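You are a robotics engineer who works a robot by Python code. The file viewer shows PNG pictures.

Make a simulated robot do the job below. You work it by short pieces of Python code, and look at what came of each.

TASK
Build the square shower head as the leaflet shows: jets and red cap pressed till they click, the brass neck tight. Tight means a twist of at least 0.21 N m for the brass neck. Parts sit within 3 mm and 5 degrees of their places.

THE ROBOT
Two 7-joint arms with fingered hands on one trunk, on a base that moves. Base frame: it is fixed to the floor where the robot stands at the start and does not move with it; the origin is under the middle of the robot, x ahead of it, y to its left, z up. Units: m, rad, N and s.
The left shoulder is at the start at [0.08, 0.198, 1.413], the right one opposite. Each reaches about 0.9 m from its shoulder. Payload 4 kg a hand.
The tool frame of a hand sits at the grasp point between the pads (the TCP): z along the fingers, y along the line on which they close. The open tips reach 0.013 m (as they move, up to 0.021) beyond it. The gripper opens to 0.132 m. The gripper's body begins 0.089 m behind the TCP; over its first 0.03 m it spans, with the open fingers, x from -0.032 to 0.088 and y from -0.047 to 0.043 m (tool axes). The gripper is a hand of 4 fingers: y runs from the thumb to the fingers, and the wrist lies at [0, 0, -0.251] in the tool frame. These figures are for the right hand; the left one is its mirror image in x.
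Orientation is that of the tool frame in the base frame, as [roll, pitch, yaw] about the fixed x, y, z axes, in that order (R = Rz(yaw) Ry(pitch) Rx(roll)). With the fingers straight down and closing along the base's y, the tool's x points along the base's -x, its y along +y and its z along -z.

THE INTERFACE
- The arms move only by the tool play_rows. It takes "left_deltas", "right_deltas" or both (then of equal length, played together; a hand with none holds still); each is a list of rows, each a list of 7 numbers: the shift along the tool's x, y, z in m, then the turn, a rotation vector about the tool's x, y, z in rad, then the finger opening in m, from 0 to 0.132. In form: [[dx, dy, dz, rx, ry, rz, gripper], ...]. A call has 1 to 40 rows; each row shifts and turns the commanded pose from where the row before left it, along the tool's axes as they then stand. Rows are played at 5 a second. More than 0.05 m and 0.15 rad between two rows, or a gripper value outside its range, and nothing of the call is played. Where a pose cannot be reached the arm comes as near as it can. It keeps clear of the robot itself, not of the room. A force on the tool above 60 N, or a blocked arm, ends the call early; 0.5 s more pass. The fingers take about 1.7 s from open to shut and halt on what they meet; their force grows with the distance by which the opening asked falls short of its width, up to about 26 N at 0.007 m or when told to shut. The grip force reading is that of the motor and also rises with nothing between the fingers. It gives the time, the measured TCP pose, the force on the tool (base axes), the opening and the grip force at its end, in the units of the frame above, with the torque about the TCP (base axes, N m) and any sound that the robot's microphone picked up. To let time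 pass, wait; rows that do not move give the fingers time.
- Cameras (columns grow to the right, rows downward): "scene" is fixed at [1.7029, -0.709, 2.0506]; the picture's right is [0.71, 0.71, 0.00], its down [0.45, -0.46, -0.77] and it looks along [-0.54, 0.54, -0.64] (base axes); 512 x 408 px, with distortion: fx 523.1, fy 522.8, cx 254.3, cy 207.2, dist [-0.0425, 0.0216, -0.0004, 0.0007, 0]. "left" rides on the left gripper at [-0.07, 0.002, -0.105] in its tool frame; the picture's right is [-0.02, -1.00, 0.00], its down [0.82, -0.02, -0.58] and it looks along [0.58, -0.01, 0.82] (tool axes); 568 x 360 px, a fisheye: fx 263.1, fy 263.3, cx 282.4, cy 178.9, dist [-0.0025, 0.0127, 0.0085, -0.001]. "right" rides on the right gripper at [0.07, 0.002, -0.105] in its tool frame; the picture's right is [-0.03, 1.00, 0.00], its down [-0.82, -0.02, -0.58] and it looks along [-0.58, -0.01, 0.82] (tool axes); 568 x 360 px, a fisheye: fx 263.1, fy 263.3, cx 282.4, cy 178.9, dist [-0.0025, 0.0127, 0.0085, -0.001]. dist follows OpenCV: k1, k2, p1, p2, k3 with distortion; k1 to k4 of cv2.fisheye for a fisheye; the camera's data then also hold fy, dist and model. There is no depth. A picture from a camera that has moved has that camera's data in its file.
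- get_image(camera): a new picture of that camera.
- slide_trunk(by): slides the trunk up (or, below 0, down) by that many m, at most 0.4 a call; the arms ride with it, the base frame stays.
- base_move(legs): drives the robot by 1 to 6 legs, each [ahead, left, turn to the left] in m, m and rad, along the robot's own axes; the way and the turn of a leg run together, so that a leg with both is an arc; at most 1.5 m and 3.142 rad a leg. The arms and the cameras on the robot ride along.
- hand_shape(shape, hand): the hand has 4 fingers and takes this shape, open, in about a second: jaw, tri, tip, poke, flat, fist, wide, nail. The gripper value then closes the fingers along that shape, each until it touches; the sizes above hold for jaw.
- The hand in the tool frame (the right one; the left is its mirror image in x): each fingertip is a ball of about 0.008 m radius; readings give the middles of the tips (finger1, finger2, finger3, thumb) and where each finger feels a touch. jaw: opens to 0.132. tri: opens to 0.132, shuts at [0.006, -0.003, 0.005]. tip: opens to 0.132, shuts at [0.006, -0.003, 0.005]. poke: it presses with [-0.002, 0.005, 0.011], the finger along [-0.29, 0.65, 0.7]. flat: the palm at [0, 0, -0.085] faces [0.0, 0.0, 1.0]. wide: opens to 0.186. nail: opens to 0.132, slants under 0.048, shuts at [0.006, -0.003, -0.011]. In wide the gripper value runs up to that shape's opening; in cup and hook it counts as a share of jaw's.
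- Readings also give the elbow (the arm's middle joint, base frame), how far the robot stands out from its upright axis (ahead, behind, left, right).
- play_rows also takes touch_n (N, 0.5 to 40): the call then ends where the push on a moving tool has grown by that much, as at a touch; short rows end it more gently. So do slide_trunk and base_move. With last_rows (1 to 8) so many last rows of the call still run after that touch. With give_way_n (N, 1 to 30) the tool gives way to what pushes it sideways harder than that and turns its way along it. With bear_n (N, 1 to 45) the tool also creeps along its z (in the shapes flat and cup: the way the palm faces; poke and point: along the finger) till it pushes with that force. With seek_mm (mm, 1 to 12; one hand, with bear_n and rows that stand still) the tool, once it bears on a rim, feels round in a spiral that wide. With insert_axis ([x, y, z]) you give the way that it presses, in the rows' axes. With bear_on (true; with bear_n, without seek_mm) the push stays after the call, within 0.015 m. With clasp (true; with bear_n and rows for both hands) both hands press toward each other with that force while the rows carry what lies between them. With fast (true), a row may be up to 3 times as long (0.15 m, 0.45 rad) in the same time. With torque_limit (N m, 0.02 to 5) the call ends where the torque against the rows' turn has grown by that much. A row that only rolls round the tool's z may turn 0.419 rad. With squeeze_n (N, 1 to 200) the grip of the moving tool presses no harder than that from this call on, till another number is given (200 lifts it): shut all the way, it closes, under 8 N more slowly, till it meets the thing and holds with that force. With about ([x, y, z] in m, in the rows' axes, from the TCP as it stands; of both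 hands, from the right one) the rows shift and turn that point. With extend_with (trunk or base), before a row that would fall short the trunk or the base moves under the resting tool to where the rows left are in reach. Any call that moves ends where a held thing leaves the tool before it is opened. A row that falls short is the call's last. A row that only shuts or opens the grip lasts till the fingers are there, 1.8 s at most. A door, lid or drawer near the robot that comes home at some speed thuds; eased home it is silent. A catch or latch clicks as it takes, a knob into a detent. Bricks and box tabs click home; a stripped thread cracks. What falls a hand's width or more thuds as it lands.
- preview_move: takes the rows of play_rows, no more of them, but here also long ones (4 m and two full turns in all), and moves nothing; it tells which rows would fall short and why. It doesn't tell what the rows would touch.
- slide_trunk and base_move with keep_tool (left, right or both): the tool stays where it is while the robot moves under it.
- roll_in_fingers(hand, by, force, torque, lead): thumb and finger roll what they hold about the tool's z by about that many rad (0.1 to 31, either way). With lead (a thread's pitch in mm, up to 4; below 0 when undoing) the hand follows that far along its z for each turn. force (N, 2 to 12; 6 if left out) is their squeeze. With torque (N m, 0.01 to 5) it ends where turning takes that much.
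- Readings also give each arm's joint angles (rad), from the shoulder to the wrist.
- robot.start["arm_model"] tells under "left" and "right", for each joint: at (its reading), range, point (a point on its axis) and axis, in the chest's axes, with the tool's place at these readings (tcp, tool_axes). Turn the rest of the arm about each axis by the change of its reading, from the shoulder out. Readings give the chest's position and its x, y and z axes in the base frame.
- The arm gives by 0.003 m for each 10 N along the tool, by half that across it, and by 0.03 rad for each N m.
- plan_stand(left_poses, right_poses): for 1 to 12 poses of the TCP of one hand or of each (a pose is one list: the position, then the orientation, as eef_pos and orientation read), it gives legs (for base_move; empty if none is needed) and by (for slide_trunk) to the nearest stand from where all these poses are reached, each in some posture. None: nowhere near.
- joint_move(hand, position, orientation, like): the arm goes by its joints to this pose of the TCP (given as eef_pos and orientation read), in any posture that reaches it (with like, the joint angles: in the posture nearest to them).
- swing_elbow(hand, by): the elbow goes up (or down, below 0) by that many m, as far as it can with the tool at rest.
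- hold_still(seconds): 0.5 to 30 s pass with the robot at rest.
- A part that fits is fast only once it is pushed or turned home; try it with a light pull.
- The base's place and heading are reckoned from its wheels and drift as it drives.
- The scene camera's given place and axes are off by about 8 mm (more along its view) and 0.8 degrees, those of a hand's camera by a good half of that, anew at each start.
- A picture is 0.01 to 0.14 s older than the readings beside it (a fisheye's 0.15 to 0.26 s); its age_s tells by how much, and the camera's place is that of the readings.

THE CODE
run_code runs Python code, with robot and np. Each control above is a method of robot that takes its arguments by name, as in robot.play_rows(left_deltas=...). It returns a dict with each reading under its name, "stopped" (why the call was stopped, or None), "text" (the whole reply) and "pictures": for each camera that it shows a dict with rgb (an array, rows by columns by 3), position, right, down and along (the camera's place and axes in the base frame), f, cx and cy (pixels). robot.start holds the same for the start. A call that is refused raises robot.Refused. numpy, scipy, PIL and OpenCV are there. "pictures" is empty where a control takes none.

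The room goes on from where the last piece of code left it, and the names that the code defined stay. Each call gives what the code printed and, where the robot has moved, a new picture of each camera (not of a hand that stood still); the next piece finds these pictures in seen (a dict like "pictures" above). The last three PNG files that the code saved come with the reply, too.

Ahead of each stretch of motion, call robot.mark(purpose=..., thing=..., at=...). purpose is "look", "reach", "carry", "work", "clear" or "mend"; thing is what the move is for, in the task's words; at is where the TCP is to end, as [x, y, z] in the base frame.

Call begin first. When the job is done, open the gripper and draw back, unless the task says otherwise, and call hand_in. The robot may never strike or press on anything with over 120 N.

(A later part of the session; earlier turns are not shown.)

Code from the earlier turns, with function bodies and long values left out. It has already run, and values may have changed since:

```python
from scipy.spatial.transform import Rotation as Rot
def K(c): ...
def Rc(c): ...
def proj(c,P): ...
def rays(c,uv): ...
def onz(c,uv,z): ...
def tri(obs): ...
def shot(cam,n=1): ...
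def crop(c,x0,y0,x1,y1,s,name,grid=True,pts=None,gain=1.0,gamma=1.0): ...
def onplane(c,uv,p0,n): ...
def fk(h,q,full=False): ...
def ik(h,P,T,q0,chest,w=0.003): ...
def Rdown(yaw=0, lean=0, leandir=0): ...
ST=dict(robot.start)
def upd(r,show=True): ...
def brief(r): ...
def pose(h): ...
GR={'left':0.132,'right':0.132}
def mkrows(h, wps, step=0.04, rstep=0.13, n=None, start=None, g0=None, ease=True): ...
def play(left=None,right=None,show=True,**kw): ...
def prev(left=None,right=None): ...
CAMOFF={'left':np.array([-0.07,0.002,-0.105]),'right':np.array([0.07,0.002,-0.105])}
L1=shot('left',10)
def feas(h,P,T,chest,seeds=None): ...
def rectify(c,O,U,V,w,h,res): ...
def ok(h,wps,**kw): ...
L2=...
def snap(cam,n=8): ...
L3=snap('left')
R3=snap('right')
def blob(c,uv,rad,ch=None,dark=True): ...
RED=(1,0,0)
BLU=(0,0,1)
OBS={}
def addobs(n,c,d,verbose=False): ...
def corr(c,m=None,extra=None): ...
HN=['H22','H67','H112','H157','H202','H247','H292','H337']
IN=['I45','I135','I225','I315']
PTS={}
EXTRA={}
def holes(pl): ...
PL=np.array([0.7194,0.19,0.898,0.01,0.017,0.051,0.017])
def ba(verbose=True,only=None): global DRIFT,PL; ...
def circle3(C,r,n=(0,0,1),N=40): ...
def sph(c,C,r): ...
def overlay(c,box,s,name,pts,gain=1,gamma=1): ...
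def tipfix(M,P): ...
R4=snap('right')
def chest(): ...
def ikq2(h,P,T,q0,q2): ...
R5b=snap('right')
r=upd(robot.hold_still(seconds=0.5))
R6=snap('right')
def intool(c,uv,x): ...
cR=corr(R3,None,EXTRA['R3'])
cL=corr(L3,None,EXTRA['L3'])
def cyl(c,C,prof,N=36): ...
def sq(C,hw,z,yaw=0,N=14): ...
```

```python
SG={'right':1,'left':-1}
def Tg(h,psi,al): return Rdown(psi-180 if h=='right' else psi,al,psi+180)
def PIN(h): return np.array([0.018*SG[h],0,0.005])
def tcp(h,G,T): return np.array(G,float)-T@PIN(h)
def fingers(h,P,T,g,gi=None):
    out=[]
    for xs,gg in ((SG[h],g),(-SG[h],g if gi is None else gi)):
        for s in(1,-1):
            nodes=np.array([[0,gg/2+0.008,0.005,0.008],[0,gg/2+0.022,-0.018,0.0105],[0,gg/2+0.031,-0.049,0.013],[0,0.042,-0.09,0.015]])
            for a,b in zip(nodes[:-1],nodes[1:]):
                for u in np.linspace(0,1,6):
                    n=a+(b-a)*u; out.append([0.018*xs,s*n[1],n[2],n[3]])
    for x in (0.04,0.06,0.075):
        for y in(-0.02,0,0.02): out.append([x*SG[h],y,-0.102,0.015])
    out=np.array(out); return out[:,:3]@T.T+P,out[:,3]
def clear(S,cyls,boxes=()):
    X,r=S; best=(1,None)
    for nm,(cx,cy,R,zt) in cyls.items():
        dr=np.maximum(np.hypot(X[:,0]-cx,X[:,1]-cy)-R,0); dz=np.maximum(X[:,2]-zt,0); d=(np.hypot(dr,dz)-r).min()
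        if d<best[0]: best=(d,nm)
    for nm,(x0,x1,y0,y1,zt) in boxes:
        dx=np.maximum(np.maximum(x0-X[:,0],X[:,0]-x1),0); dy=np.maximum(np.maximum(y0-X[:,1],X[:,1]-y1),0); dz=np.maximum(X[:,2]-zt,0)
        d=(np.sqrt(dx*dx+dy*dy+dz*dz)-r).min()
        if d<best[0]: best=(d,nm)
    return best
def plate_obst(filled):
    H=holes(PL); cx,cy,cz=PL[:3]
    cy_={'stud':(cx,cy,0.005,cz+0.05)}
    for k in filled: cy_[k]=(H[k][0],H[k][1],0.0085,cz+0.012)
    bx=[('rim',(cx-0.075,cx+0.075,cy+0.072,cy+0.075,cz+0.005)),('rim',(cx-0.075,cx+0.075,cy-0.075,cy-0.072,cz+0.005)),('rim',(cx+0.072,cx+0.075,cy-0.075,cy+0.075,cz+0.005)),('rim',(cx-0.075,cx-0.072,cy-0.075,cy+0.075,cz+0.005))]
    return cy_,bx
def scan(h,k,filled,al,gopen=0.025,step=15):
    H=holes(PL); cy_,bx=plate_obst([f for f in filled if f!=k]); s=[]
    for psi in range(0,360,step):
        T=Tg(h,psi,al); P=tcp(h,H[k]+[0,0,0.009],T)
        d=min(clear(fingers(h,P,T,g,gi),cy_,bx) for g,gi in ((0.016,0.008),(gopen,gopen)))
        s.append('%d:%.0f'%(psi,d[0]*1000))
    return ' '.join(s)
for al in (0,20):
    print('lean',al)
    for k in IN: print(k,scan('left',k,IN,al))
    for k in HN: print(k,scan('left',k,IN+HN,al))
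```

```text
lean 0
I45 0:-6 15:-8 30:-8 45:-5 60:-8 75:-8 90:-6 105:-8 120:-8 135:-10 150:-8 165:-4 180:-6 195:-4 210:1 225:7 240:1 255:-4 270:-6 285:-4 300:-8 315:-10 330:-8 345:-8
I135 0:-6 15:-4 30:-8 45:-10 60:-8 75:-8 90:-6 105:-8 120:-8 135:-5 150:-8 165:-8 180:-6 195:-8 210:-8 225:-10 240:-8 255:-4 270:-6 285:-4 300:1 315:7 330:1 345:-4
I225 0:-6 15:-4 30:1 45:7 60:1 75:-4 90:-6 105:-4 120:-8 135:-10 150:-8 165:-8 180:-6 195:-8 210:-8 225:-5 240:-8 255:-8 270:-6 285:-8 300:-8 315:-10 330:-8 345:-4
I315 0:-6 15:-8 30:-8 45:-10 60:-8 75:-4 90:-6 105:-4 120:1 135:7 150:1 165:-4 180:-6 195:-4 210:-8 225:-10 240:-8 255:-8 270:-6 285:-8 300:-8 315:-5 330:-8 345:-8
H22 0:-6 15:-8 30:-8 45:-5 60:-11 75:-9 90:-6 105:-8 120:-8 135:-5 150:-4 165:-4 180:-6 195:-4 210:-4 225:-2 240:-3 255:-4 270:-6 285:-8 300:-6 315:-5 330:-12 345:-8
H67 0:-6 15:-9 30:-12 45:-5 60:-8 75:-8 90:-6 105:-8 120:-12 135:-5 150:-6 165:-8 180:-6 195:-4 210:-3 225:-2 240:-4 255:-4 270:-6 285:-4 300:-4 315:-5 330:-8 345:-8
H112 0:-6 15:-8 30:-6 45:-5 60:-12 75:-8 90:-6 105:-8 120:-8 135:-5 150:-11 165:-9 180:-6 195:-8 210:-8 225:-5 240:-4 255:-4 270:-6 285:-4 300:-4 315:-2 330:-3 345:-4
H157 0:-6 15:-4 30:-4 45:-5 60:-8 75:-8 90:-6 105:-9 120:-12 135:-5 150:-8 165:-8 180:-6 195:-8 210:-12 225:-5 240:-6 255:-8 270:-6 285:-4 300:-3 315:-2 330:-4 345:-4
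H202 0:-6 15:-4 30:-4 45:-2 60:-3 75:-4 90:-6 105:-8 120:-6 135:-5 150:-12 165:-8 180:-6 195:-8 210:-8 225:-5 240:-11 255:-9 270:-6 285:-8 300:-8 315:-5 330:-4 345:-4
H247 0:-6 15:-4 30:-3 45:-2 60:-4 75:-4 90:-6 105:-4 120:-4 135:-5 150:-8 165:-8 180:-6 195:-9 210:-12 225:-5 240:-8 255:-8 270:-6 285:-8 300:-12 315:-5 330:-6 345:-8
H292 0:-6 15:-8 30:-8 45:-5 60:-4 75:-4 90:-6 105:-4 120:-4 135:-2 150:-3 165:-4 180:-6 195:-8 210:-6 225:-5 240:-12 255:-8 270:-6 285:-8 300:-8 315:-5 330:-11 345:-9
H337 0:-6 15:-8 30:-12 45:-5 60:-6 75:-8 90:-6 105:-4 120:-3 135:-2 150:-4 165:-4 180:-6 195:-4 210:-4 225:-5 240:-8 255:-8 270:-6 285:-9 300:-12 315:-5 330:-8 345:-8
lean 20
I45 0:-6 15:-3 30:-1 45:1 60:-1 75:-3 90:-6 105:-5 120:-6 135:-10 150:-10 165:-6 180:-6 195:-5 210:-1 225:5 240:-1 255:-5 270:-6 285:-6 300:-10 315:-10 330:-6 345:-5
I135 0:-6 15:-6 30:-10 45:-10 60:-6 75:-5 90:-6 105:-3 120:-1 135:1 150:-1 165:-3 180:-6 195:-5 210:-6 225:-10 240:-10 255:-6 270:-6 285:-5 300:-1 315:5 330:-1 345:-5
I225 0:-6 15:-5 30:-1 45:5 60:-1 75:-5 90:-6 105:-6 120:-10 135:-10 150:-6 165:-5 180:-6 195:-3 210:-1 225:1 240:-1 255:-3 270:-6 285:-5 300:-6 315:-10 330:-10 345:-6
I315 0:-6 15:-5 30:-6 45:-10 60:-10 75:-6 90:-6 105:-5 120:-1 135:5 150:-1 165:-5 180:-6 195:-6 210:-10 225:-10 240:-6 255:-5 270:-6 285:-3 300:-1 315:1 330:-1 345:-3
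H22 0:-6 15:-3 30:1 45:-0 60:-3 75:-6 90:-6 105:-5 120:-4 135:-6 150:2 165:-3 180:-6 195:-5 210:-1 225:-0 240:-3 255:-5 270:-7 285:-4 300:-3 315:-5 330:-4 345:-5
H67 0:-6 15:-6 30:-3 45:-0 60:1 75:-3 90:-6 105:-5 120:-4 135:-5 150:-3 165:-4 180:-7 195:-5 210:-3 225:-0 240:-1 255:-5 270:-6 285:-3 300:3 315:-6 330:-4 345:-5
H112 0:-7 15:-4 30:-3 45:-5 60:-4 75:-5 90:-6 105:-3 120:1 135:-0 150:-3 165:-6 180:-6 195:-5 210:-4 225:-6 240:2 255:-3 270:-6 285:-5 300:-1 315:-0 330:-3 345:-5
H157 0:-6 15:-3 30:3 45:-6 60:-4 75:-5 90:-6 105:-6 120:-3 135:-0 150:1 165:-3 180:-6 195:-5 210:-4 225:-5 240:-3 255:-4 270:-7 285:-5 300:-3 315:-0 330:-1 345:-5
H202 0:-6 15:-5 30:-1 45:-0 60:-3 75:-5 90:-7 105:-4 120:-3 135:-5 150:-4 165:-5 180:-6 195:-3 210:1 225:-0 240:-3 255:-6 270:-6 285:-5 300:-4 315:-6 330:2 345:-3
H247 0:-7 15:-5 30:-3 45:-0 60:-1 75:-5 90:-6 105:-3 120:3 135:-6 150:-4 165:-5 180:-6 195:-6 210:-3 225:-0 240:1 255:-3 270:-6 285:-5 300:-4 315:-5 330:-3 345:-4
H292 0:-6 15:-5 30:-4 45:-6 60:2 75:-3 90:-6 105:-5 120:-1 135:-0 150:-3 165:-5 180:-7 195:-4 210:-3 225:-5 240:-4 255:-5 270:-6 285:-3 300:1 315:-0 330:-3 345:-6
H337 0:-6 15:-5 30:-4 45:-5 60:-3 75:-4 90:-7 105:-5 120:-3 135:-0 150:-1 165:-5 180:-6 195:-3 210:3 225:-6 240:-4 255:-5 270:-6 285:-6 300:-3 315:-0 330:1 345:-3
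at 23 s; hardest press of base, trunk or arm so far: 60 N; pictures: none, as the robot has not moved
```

```python
def qinfo(h,rows):
    # rough min-norm joint path by my own model
    c,A=chest(); q=np.array(ST[h+'_joint angles']); P,T=pose(h); out=[]
    for r_ in rows:
        P=P+T@np.array(r_[:3]); T=T@Rot.from_rotvec(r_[3:6]).as_matrix()
        q,ep,er=ik(h,A.T@(P-c),A.T@T,q,np.zeros(3),w=0.001); out.append(np.r_[q,ep,er])
    return np.array(out)
def check(h,rows):
    t=robot.preview_move(**{h+'_deltas':rows})['text']; o=qinfo(h,rows)
    print(len(rows),'rows;',t.split('\n')[0],'| q end',o[-1,:7].round(2),'min q2 %.2f max|q6| %.2f err %.4f'%(o[:,1].min(),np.abs(o[:,5]).max(),o[:,7].max()))
    return 'every row is in reach' in t
PTS['o1n']=np.array([0.7987,-0.0679,0.9098])
T1=Tg('right',291,20); GR['right']=0.0325
Ph=tcp('right',PTS['o1n']+[0,0,0.022],T1)
rr=mkrows('right',[(Ph,T1,0.028)],step=0.025,rstep=0.1)
if check('right',rr):
    robot.mark(purpose='reach',thing='orange jet',at=tcp('right',PTS['o1n']-[0,0,0.003],T1).tolist())
    r=play(right=rr); print(r['right_fingertips'],r['right_joint angles'])
    R7=snap('right'); crop(R7,150,0,420,240,5,'r1.png',gamma=0.7,pts=proj(corr(R7),[PTS['o1n']]))
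```

```text
6 rows; every row is in reach | q end [ 0.2  -0.25  1.13  0.87  2.48  2.49 -1.47] min q2 -0.72 max|q6| 2.49 err 0.0000
t 23.5 stopped: stopped in row 1 (right hand): the arm was blocked (arm near the robot's body); the commanded pose is now the measured one
  left [0.6782, 0.2897, 0.9976] [-3.14, 0.003, -0.27] F [-0.7, -0.1, -0.6] M [-0.01, -0.01, -0.01] gap 0.1319 gf 0.0
  right [0.709, -0.0926, 0.957] [3.138, -0.002, -1.499] F [0.0, 0.2, -0.2] M [0.03, 0.0, 0.01] gap 0.0325 gf 0.1
  > right joints allow a turn about the tool's z of: [4.363, -0.175]
  > hardest press of base, trunk or arm so far: 60 N
  > stops so far: 3
  > stopped in row 1 (right hand): the arm was blocked (arm near the robot's body); the commanded pose is now the measured one
[[0.0177, 0.0254, 0.0051], [-0.0185, 0.0243, 0.0049], [-0.0172, -0.0247, 0.0042], [0.018, -0.0237, 0.0049]] [0.147, -0.768, 1.258, 1.382, 2.238, 2.391, -1.126]
at 24 s; hardest press of base, trunk or arm so far: 60 N; pictures: scene, r1.png
```

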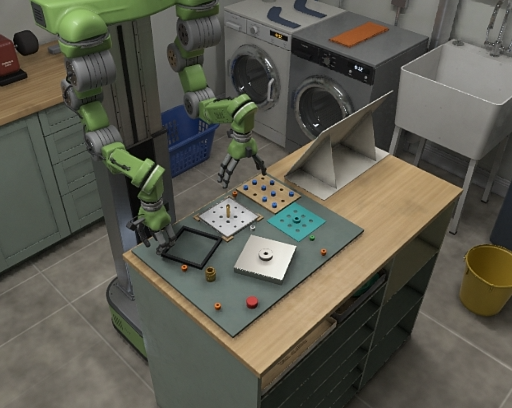

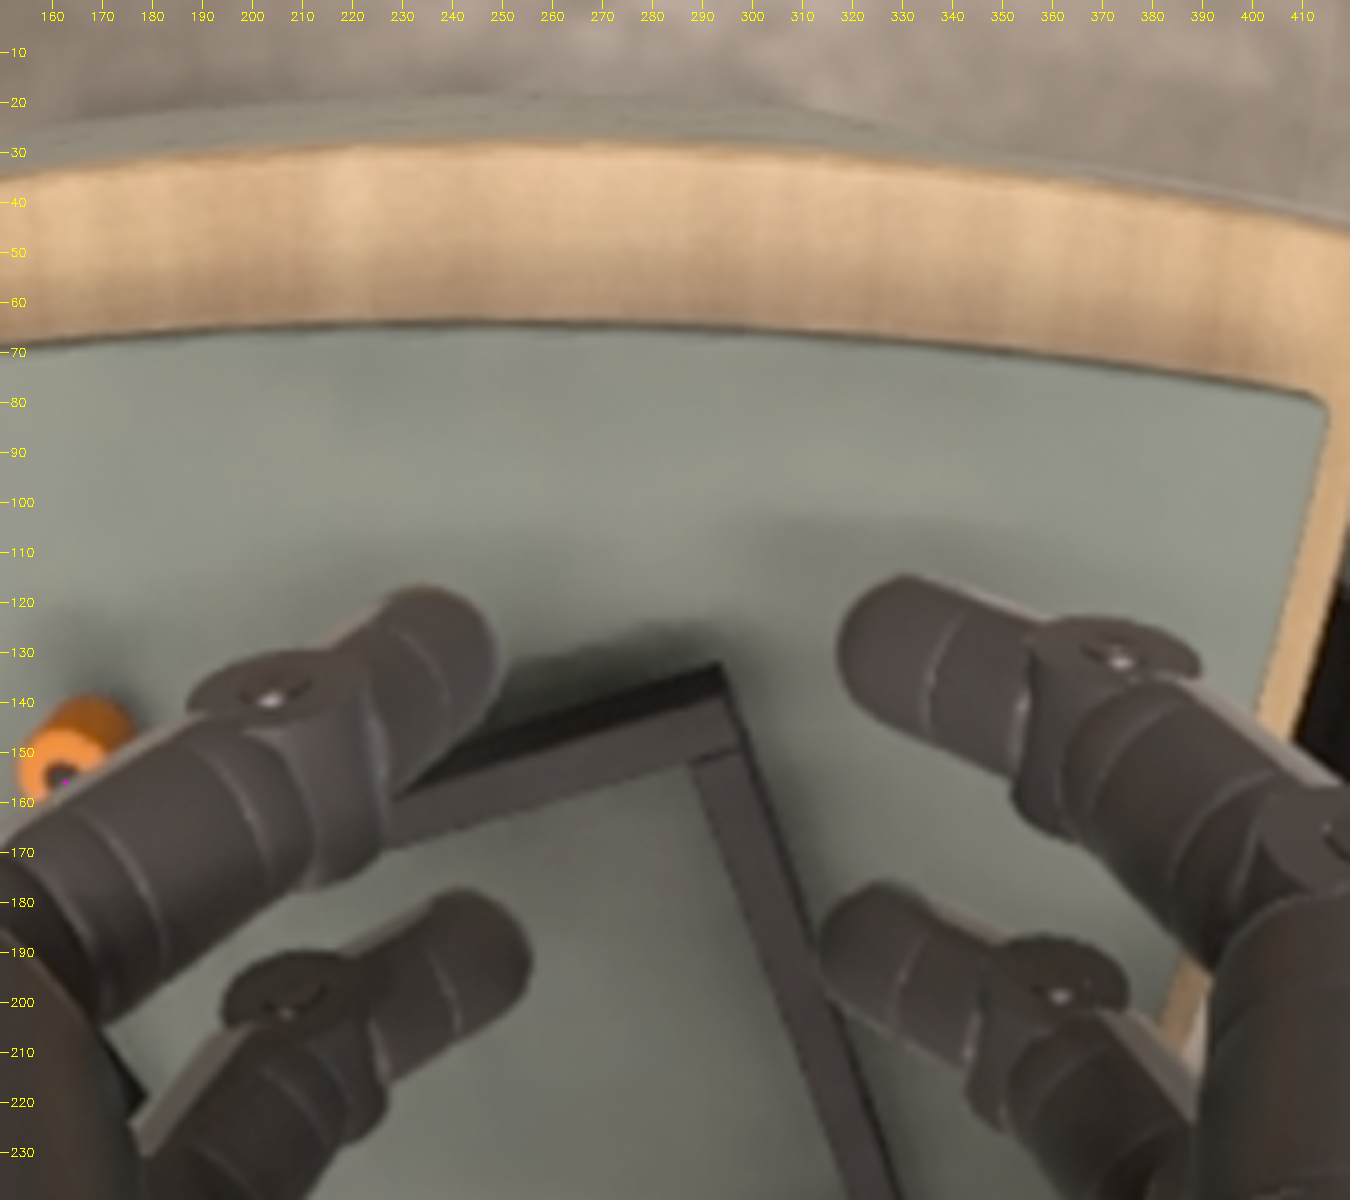

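```python
P0,T0=pose('right'); GR['right']=0.0325
rr=mkrows('right',[(P0+[0.05,0.02,0.0],T0,0.0325),(Ph,T1,0.028)],step=0.025,rstep=0.1)
o=qinfo('right',rr); print(o[:,:3].round(2).tolist())
if check('right',rr):
    robot.mark(purpose='reach',thing='orange jet',at=tcp('right',PTS['o1n']-[0,0,0.003],T1).tolist())
    r=play(right=rr); print(r['right_fingertips'],r['right_joint angles'])
    R7=snap('right'); crop(R7,150,0,420,240,5,'r1.png',gamma=0.7,pts=proj(corr(R7),[PTS['o1n']]))
```

```text
[[0.12, -0.72, 1.25], [0.09, -0.62, 1.23], [0.07, -0.54, 1.21], [0.11, -0.49, 1.2], [0.14, -0.43, 1.19], [0.17, -0.36, 1.17], [0.19, -0.29, 1.15], [0.2, -0.25, 1.13]]
8 rows; every row is in reach | q end [ 0.2  -0.25  1.13  0.86  2.48  2.49 -1.47] min q2 -0.72 max|q6| 2.49 err 0.0000
t 25.7 stopped: None
  left [0.678, 0.2896, 0.9976] [-3.14, 0.003, -0.27] F [0.2, -0.7, 0.4] M [0.01, 0.01, 0.0] gap 0.1319 gf 0.1
  right [0.7938, -0.0539, 0.9422] [-3.136, 0.349, -1.203] F [-0.2, -0.7, -0.4] M [0.02, -0.01, 0.0] gap 0.028 gf 0.1
  > right joints allow a turn about the tool's z of: [4.712, -1.571]
  > the right upper arm leant on something, up to 9 N
  > hardest press of base, trunk or arm so far: 60 N
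  > stops so far: 3
[[0.0182, 0.0216, 0.005], [-0.0181, 0.0231, 0.0054], [-0.0177, -0.0227, 0.0043], [0.018, -0.0228, 0.0062]] [0.204, -0.267, 1.147, 0.852, 2.505, 2.452, -1.447]
at 26 s; hardest press of base, trunk or arm so far: 60 N; pictures: scene, right, r1.png
```

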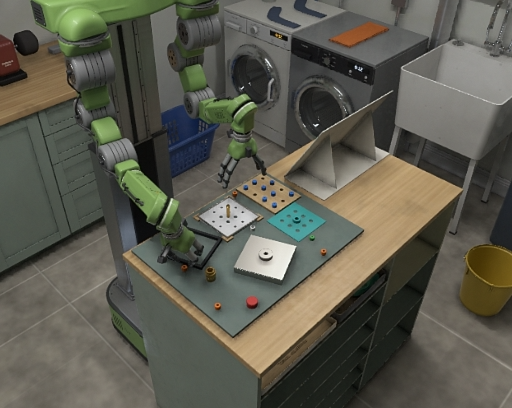

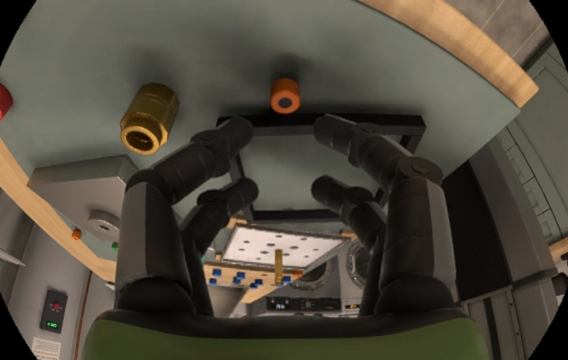

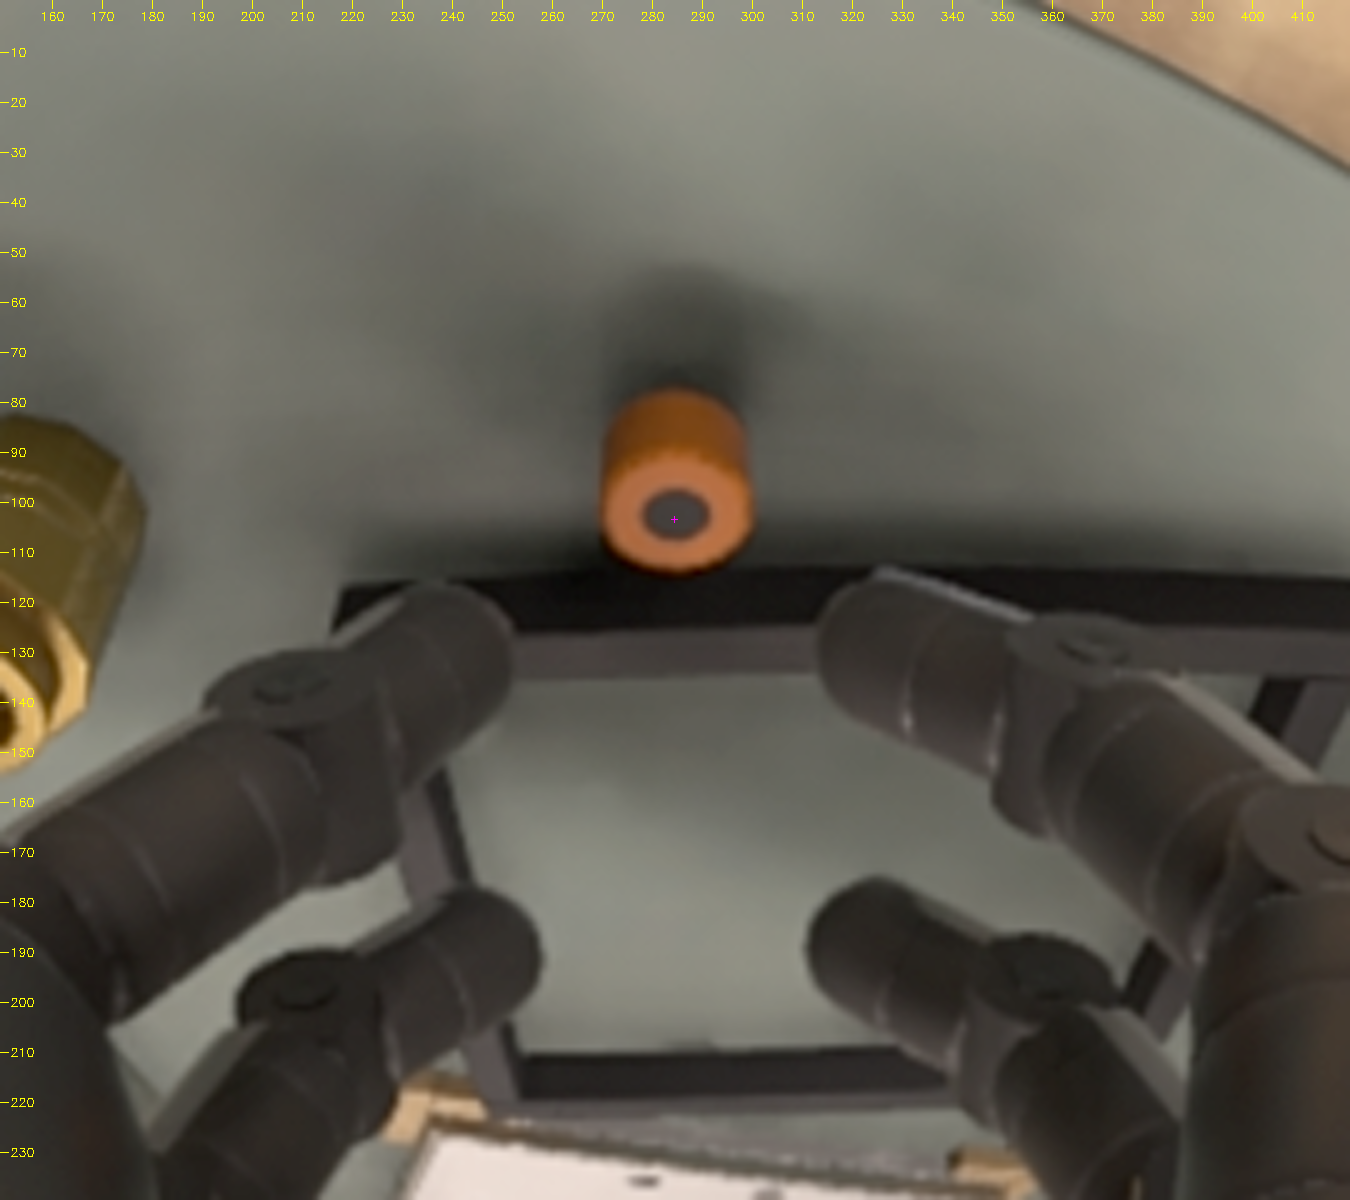

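```python
DIA={'H':0.008,'I':0.0115,'o':0.0075,'b':0.0035,'r':0.0125}
def auto(name,c,keys,tol=3.0,sig=0.25,add=True):
    cc=corr(c); got={}
    for k in keys:
        P=PTS[k]; uv=proj(cc,P)[0]; D=np.linalg.norm(P-cc['position']); d=DIA[k[0]]/D*263
        if not(3<uv[0]<565 and 3<uv[1]<357): continue
        ch={'o':RED,'b':BLU}.get(k[0])
        b=blob(c,uv,int(d*0.5+3+(0 if ch else 1)),ch)
        if b is None: continue
        ex=d*np.sqrt(abs((P-cc['position'])[2])/D)
        if np.linalg.norm(b[0]-uv)<tol and 0.8<b[1]/ex<1.25: got[k]=(b[0],sig)
    print(name,{k:(v[0]-proj(cc,PTS[k])[0]).round(1).tolist() for k,v in got.items()})
    if add and got: OBS.setdefault(name,{'c':c,'pts':{}})['pts'].update(got)
    return got
auto('R4',R4,HN+IN+['o1','o2']); auto('R5',R5b,HN+IN+['o1n','o2']); auto('R7',R7,HN+IN+['o1n'])
ba(only=['R3','R4','R5','R7'])
```

```text
R4 {'H22': [-1.4, 0.7], 'H67': [-1.3, 0.9], 'H112': [-1.2, 1.0], 'H202': [-0.9, 1.0], 'H247': [-0.8, 0.9], 'H292': [-0.9, 0.9], 'H337': [-1.2, 0.7], 'I45': [-1.2, 0.7], 'I135': [-1.1, 1.0], 'I225': [-0.9, 1.0], 'I315': [-1.1, 0.8], 'o1': [1.3, -0.2], 'o2': [-1.5, -0.4]}
R5 {'H22': [1.0, 0.9], 'H202': [1.5, 0.9], 'H247': [1.8, 1.0], 'H292': [1.7, 0.9], 'H337': [1.3, 1.0], 'I225': [1.6, 1.0], 'I315': [1.5, 0.9], 'o1n': [0.2, 0.1], 'o2': [0.2, 0.2]}
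R7 {'H22': [1.5, 0.1], 'H157': [1.5, -0.1], 'H202': [1.5, -0.2], 'H292': [1.9, 0.0], 'H337': [1.5, 0.1], 'I45': [1.6, 0.0], 'I225': [1.5, -0.1], 'I315': [1.6, -0.1], 'o1n': [0.3, -0.7]}
R3 rms 0.29 {'o4': [0.0, 0.8]} [-0.9 -0.3  0.4  0.5 -0.8 -1.1]
R4 rms 0.06 {} [-0.5  0.  -0.3 -0.4  0.9  6.9]
R5 rms 0.06 {} [ 1.1  0.2 -0.5 -1.4 -0.4 -0.1]
R7 rms 0.07 {} [ 0.5  0.1  0.4  1.3  0.6 -2.9]
left [-3.8  2.7  2.1  7.7  0.1 -1.7] sd [0.6 0.5 0.7 2.  2.1 2.3]
right [-1.8  1.4 -9.2  2.5 -0.4 -1.3] sd [0.6 0.5 0.7 1.9 2.2 2. ]
scene [  2.2  -2.4  11.7  -1.7 -11.6   6.9] sd [6.4 5.9 5.3 3.3 3.6 3.2]
plate [0.7168 0.1887 0.8988 0.0022 0.0169 0.051  0.017 ] [0.6 0.6 0.7 2.3 0.1 0.1 0.1] drift [ 0.0008 -0.0014  0.0026]
{'b11': [0.6515, 0.3354, 0.9125], 'b12': [0.6513, 0.3794, 0.9125], 'b22': [0.6974, 0.3798, 0.9124], 'b23': [0.6971, 0.4236, 0.9126], 'b31': [0.7437, 0.3358, 0.9124], 'b32': [0.7434, 0.3799, 0.9125], 'b41': [0.7897, 0.3358, 0.9125], 'b43': [0.7894, 0.4237, 0.9125], 'cover': [0.9438, 0.1309, 0.9281], 'green': [0.9796, 0.3089, 0.9046], 'o1': [0.7115, -0.1088, 0.9102], 'o1n': [0.7996, -0.0684, 0.9101], 'o2': [0.977, -0.0963, 0.9101], 'o3': [1.0498, 0.2799, 0.9102], 'o4': [0.6482, 0.2847, 0.9101], 'r13': [0.6511, 0.4232, 0.9007], 'r21': [0.6973, 0.3354, 0.9007], 'r33': [0.7431, 0.4234, 0.9006], 'r42': [0.7891, 0.3798, 0.9007], 'studtop': [0.7173, 0.1882, 0.9478], 'teal': [0.8877, 0.3384, 0.9066], 'white': [0.8146, 0.2051, 0.906]}
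at 26 s; hardest press of base, trunk or arm so far: 60 N; pictures: none, as the robot has not moved
```

```python
for c in (R3,R4,R5b,R6,R7): print((c['T'].T@(c['position']-c['P'])).round(4), (Rc(c)@c['T']).round(4).ravel())
for i in range(3):
    g=robot.get_image(camera='right'); print(g['pictures']['right']['position'],g['pictures']['right']['age_s'],g['text'][:200])
```

```text
[ 0.0692  0.0028 -0.1055] [-0.0246  0.9997  0.002  -0.8151 -0.0189 -0.579  -0.5788 -0.0159  0.8153]
[ 0.0693  0.0024 -0.1055] [-2.500e-02  9.997e-01 -9.000e-04 -8.165e-01 -2.090e-02 -5.770e-01
 -5.769e-01 -1.370e-02  8.167e-01]
[ 0.0689  0.0038 -0.1062] [-2.800e-02  9.996e-01  1.000e-04 -8.146e-01 -2.270e-02 -5.796e-01
 -5.794e-01 -1.630e-02  8.149e-01]
[ 0.0689  0.0039 -0.1063] [-2.800e-02  9.996e-01  2.000e-04 -8.146e-01 -2.280e-02 -5.796e-01
 -5.794e-01 -1.640e-02  8.149e-01]
[ 0.0688  0.0021 -0.1052] [-2.660e-02  9.996e-01  5.000e-04 -8.160e-01 -2.150e-02 -5.776e-01
 -5.774e-01 -1.580e-02  8.163e-01]
[ 0.8275 -0.1487  1.0175] 0.227 taken
[ 0.8275 -0.1487  1.0175] 0.227 taken
[ 0.8275 -0.1487  1.0175] 0.227 taken
at 26 s; hardest press of base, trunk or arm so far: 60 N; pictures: none, as the robot has not moved
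```

```python
ALLS={'left':[],'right':[R3,R4,R5b,R7]}
for h,r0 in (('left',robot.start),('right',robot.start)):
    c=dict(r0['pictures'][h]); c['hand']=h; c['P']=np.array(r0[h+'_eef_pos']); c['T']=Rot.from_euler('xyz',r0[h+'_orientation']).as_matrix(); ALLS[h].append(c)
ALLS['left'].append(L3)
def nom(h):
    p=np.mean([c['T'].T@(c['position']-c['P']) for c in ALLS[h]]+[CAMOFF[h]],0)
    R=Rot.from_matrix(np.array([Rc(c)@c['T'] for c in ALLS[h]])).mean().as_matrix(); return p,R
def fused(c):
    # camera with the fitted mount, on a tool pose that averages both readings; also returns the tool pose
    h=c['hand']; p,R=nom(h)
    T2=Rc(c).T@R; P2=c['position']-T2@p
    T=Rot.from_matrix(np.array([T2,c['T']])).mean().as_matrix(); P=(P2+c['P'])/2
    d=dict(c); d['position']=P+T@p; d['right'],d['down'],d['along']=R@T.T
    d=corr(d); d['P'],d['T']=P,T; return d
def look(h,n=6):
    c=snap(h,n); ALLS[h].append(c); return c
def findjet(c,key,tol=12):
    f=fused(c); P=PTS[key]; uv=proj(f,P)[0]; D=np.linalg.norm(P-f['position']); d=DIA[key[0]]/D*263
    ch={'o':RED,'b':BLU}[key[0]]
    b=blob(c,uv,int(d*0.5+4),ch)
    X=onz(f,b[0],P[2])[0]; print(key,'seen at',X.round(4),'map diff mm',((X-P)*1000).round(1),'blob',round(b[1],1),'exp',round(d,1))
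    return X,f
X,f=findjet(R7,'o1n')
G=X-[0,0,0.003]
rr=mkrows('right',[(tcp('right',G+[0,0,0.012],T1),T1,0.028),(tcp('right',G,T1),T1,0.028)],step=0.009,start=(f['P'],f['T']))
r=play(right=rr,touch_n=4)
R8=look('right'); X2,f=findjet(R8,'o1n'); print('jet top in tool',(f['T'].T@(X2-f['P'])).round(4),'world offset from pinch',(X2-f['P']-f['T']@PIN('right')).round(4))
crop(R8,190,50,380,230,7,'r1.png',gamma=0.7)
```

```text
o1n seen at [ 0.7991 -0.0692  0.9101] map diff mm [-0.5 -0.7  0. ] blob 11.9 exp 13.5
t 27.8 stopped: None
  left [0.6784, 0.2896, 0.9975] [-3.14, 0.003, -0.27] F [0.9, 0.0, -0.4] M [0.02, -0.06, -0.01] gap 0.1319 gf 0.1
  right [0.793, -0.0544, 0.9192] [3.138, 0.348, -1.208] F [0.4, 0.6, 1.2] M [-0.01, -0.01, -0.03] gap 0.028 gf 0.0
  > right joints allow a turn about the tool's z of: [4.712, -1.745]
  > hardest press of base, trunk or arm so far: 60 N
  > stops so far: 3
o1n seen at [ 0.7982 -0.0666  0.9101] map diff mm [-1.4  1.8  0. ] blob 12.8 exp 15.2
jet top in tool [ 0.016  -0.0004  0.0038] world offset from pinch [-0.0001  0.0015  0.0018]
at 28 s; hardest press of base, trunk or arm so far: 60 N; pictures: scene, right, r1.png
```

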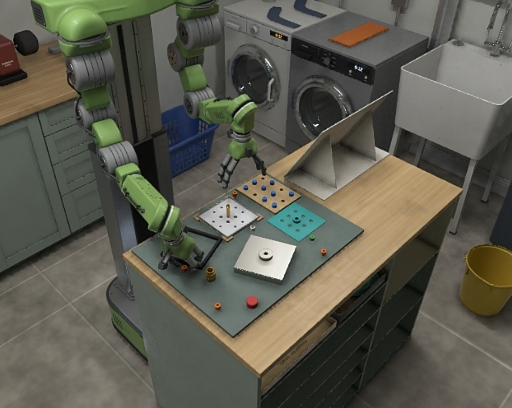

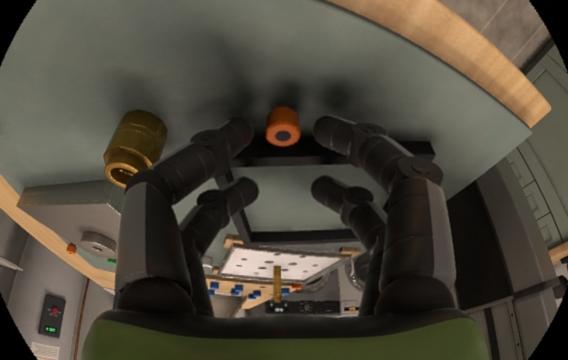

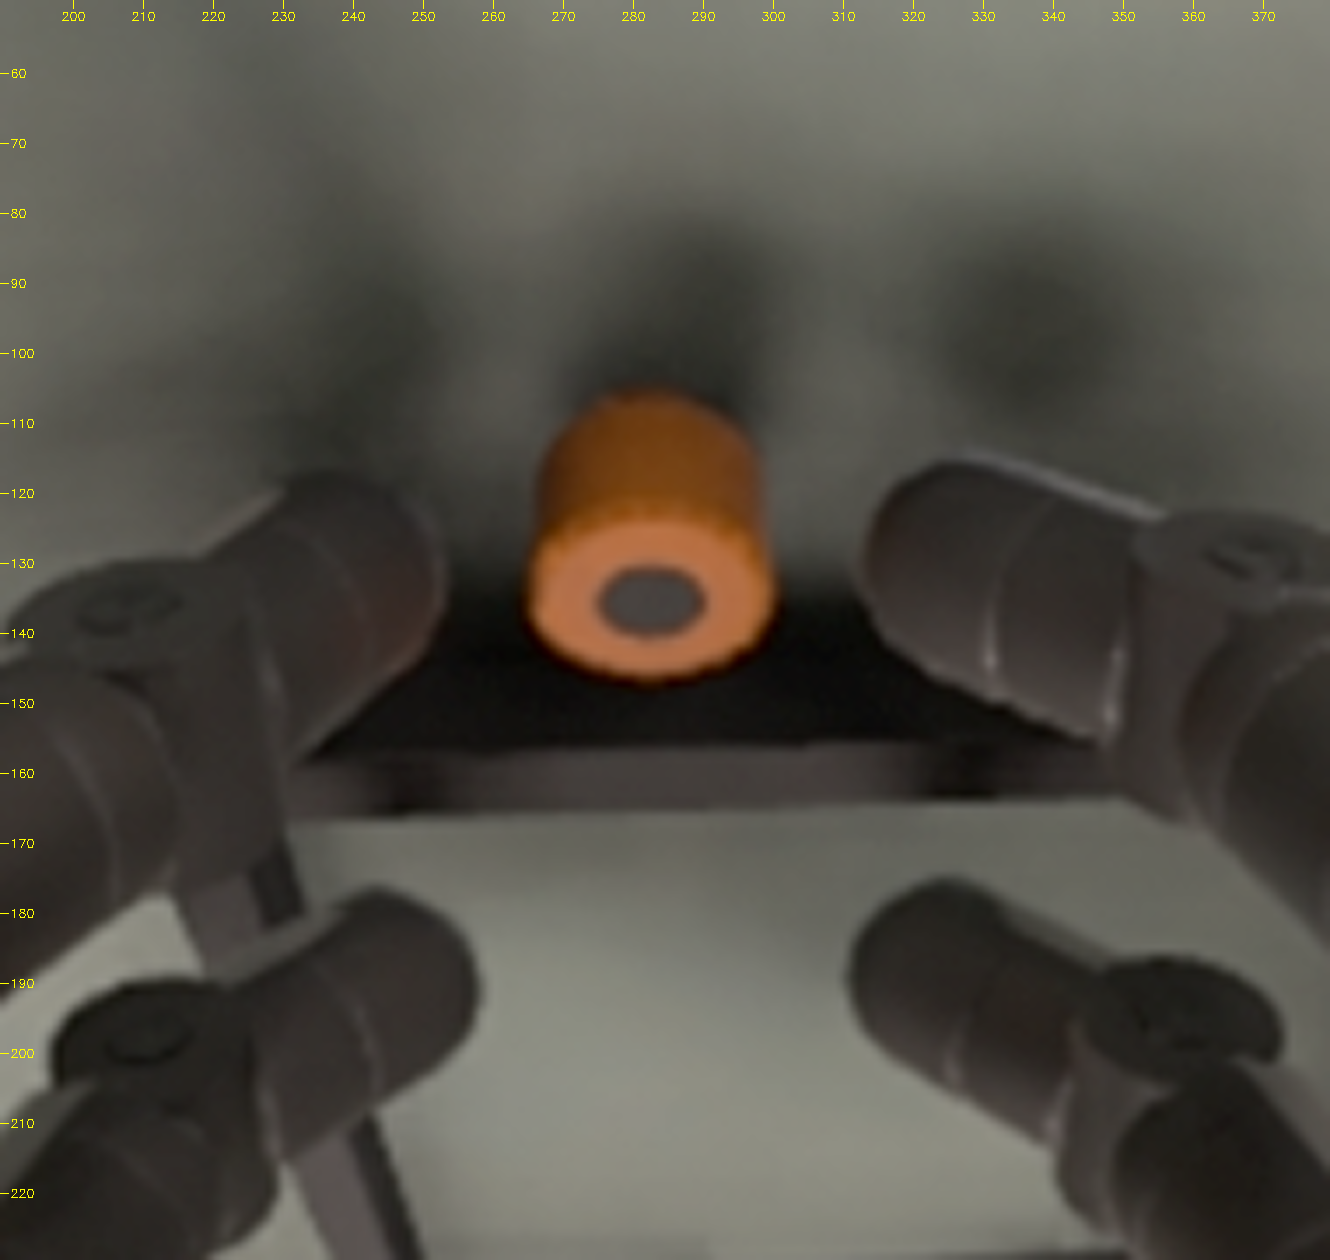

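```python
r=play(right=[[0,0,0,0,0,0,0.011]],squeeze_n=18); print(r['text'])
R9=look('right'); crop(R9,190,50,380,230,7,'r1.png',gamma=0.7)
```

```text
t 29.1 stopped: None
  left [0.6784, 0.2896, 0.9976] [-3.14, 0.003, -0.27] F [0.5, 0.6, 0.4] M [-0.01, 0.0, -0.03] gap 0.1319 gf 0.1
  right [0.7931, -0.0544, 0.9193] [3.138, 0.348, -1.208] F [0.0, -0.6, 0.7] M [0.07, 0.02, 0.01] gap 0.012 gf 7.1
  > left_mean force: [0.16, -0.07, 0.0]
  > right_mean force: [0.23, 0.17, -0.19]
  > right_touch: [[0.0175, 0.0072, 0.0061], -, -, [0.0187, -0.0079, 0.0052]]
  > right joints allow a turn about the tool's z of: [4.712, -1.745]
  > hardest press of base, trunk or arm so far: 60 N
  > stops so far: 3
t: 29.1
left_eef_pos: [0.6784, 0.2896, 0.9976]
left_orientation: [-3.14, 0.003, -0.27]
left_contact_force: [0.5, 0.6, 0.4]
left_mean force: [0.16, -0.07, 0.0]
left_moment: [-0.01, 0.0, -0.03]
left_finger_gap: 0.1319
left_grip_force: 0.1
left_shape: jaw
left_fingertips: [[-0.0179, 0.0729, 0.0046], [0.0177, 0.0735, 0.0054], [0.0178, -0.0739, 0.0052], [-0.0182, -0.0744, 0.0057]]
left_joint angles: [-0.218, -0.728, 1.087, 1.702, 1.3, -2.869, -0.316]
left_elbow: [0.3992, 0.3543, 1.1384]
right_eef_pos: [0.7931, -0.0544, 0.9193]
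right_orientation: [3.138, 0.348, -1.208]
right_contact_force: [0.0, -0.6, 0.7]
right_mean force: [0.23, 0.17, -0.19]
right_moment: [0.07, 0.02, 0.01]
right_finger_gap: 0.012
right_grip_force: 7.1
right_shape: tip
right_fingertips: [[0.0173, 0.0138, 0.0041], [-0.018, 0.0058, 0.002], [-0.018, -0.0065, 0.0019], [0.0179, -0.0143, 0.0047]]
right_touch: [[0.0175, 0.0072, 0.0061], -, -, [0.0187, -0.0079, 0.0052]]
right_joint angles: [0.204, -0.237, 1.066, 0.853, 2.552, 2.377, -1.405]
right_elbow: [0.5217, -0.0718, 1.1569]
right joints allow a turn about the tool's z of: [4.712, -1.745]
trunk travel left (down, up): [-0.817, 0.023]
robot x, y, heading: [0.3385, 0.149, -0.006]
stands out: [0.551, 0.275, 0.286, 0.337]
chest position: [0.3391, 0.1499, 1.4075]
chest axes: [[1.0, -0.0043, -0.0014], [0.0043, 1.0, 0.0002], [0.0014, -0.0002, 1.0]]
hardest press of base, trunk or arm so far: 60 N
stops so far: 3
at 29 s; hardest press of base, trunk or arm so far: 60 N; pictures: scene, right, r1.png
```

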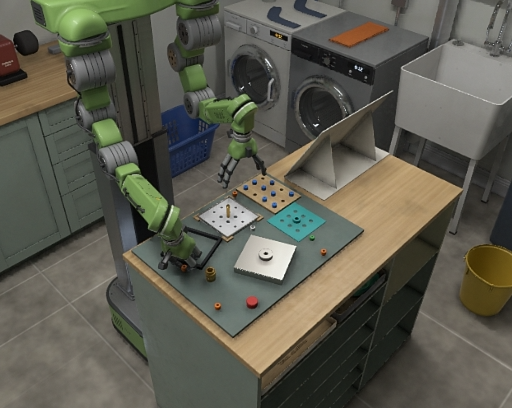

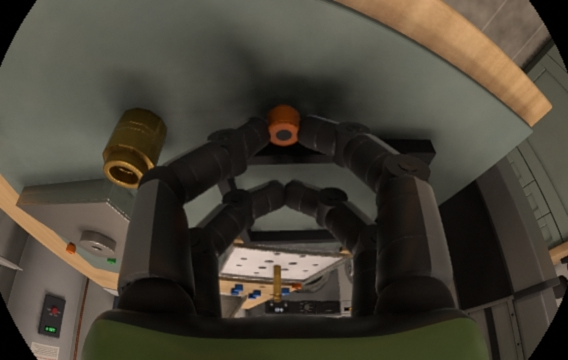

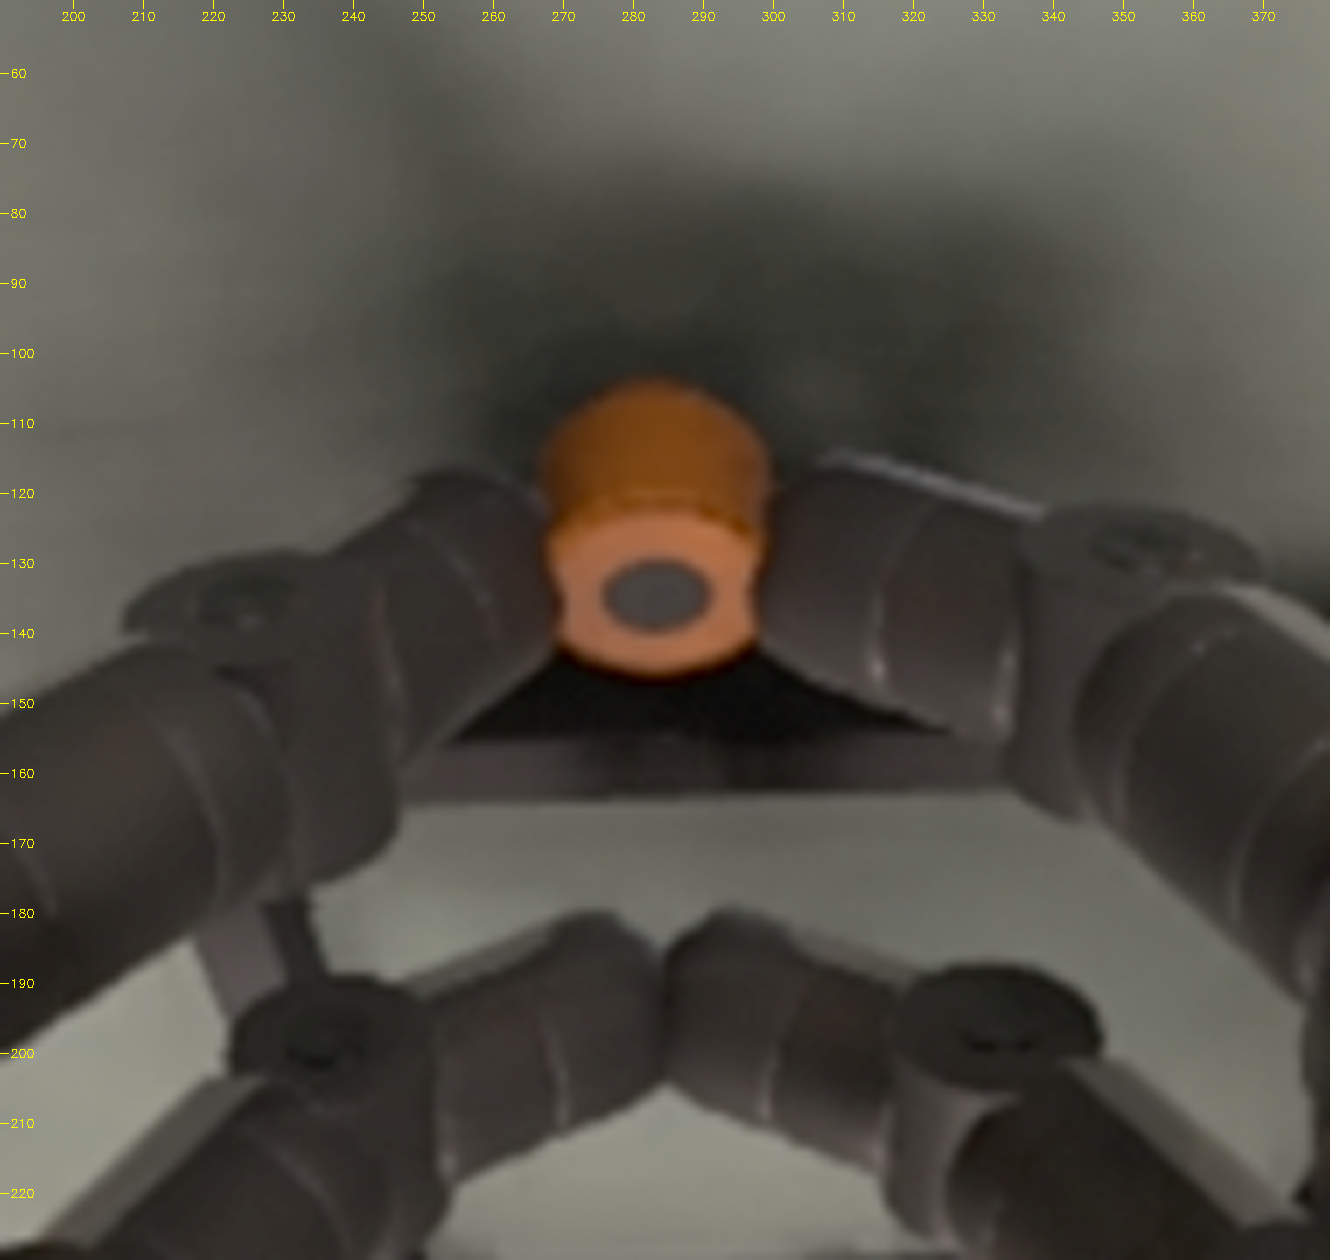

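```python
def still(h,n=2): return [[0,0,0,0,0,0,GR[h]]]*n
# clearance to the left hand at the placing pose
H=holes(PL); T2=Tg('right',315,20); Ph=tcp('right',H['I135']+[0,0,0.009+0.004+0.012],T2)
Xr,rr_=fingers('right',Ph,T2,0.012); Pl_,Tl_=pose('left'); Xl,rl_=fingers('left',Pl_,Tl_,0.132)
print('hand-hand',(np.linalg.norm(Xr[:,None]-Xl[None],axis=2)-rr_[:,None]-rl_[None]).min())
print(Xl[np.argmin(Xl[:,1])],Xr[np.argmax(Xr[:,1])])
```

```text
hand-hand -0.007097140983444449
[0.66999529 0.1911989  1.04639123] [0.7012576  0.24373826 0.95775215]
at 29 s; hardest press of base, trunk or arm so far: 60 N; pictures: none, as the robot has not moved
```

```python
def dot(c,uv,kind):
    b=blob(c,uv,11 if kind=='o' else 7,RED if kind=='o' else BLU); return b
X,f=findjet(R9,'o1n'); b=dot(R9,(283.3,134.5),'o'); print(b)
JT=f['T'].T@(onz(f,b[0],0.9101)[0]-f['P']); JA=f['T'].T@np.array([0,0,-1.]); print('jet top in tool',JT.round(4),JA.round(3))
robot.mark(purpose='reach',thing='orange jet',at=[1.05,0.28,0.92])
r=upd(robot.hand_shape(shape='tip',hand='left'),False)
r=play(right=[[0,0,0,0,0,0,0.006]],squeeze_n=18); print(r['right_fingertips'])
R10=look('right'); print(dot(R10,(283.3,134.5),'o')); crop(R10,190,50,380,230,7,'r1.png',gamma=0.7)
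```

```text
o1n seen at [ 0.7981 -0.0671  0.9101] map diff mm [-1.5  1.3  0. ] blob 13.0 exp 15.2
(array([283.26318423, 134.70105957]), np.float64(13.068700693648525))
jet top in tool [ 0.0164 -0.0001  0.0038] [ 0.34  -0.004  0.94 ]
t 30.6 stopped: None
  left [0.6784, 0.2896, 0.9976] [-3.14, 0.003, -0.27] F [0.0, -0.1, -0.3] M [0.02, 0.03, 0.0] gap 0.1319 gf 0.1
  right [0.7931, -0.0544, 0.9193] [3.138, 0.348, -1.208] F [0.6, -0.2, -0.4] M [-0.04, 0.0, 0.04] gap 0.0112 gf 18.1
  > left_mean force: [-0.04, -0.04, -0.15]
  > right_mean force: [0.31, 0.37, -0.1]
  > right_touch: [[0.0183, 0.0091, 0.0049], -, -, [0.0197, -0.0073, 0.0047]]
  > right joints allow a turn about the tool's z of: [4.712, -1.745]
  > hardest press of base, trunk or arm so far: 60 N
  > stops so far: 3
[[0.0173, 0.0138, 0.0041], [-0.0175, 0.0055, 0.0007], [-0.0181, -0.0054, 0.0008], [0.018, -0.013, 0.0054]]
(array([283.101072  , 134.42976116]), np.float64(12.992703451276169))
at 31 s; hardest press of base, trunk or arm so far: 60 N; pictures: scene, r1.png
```

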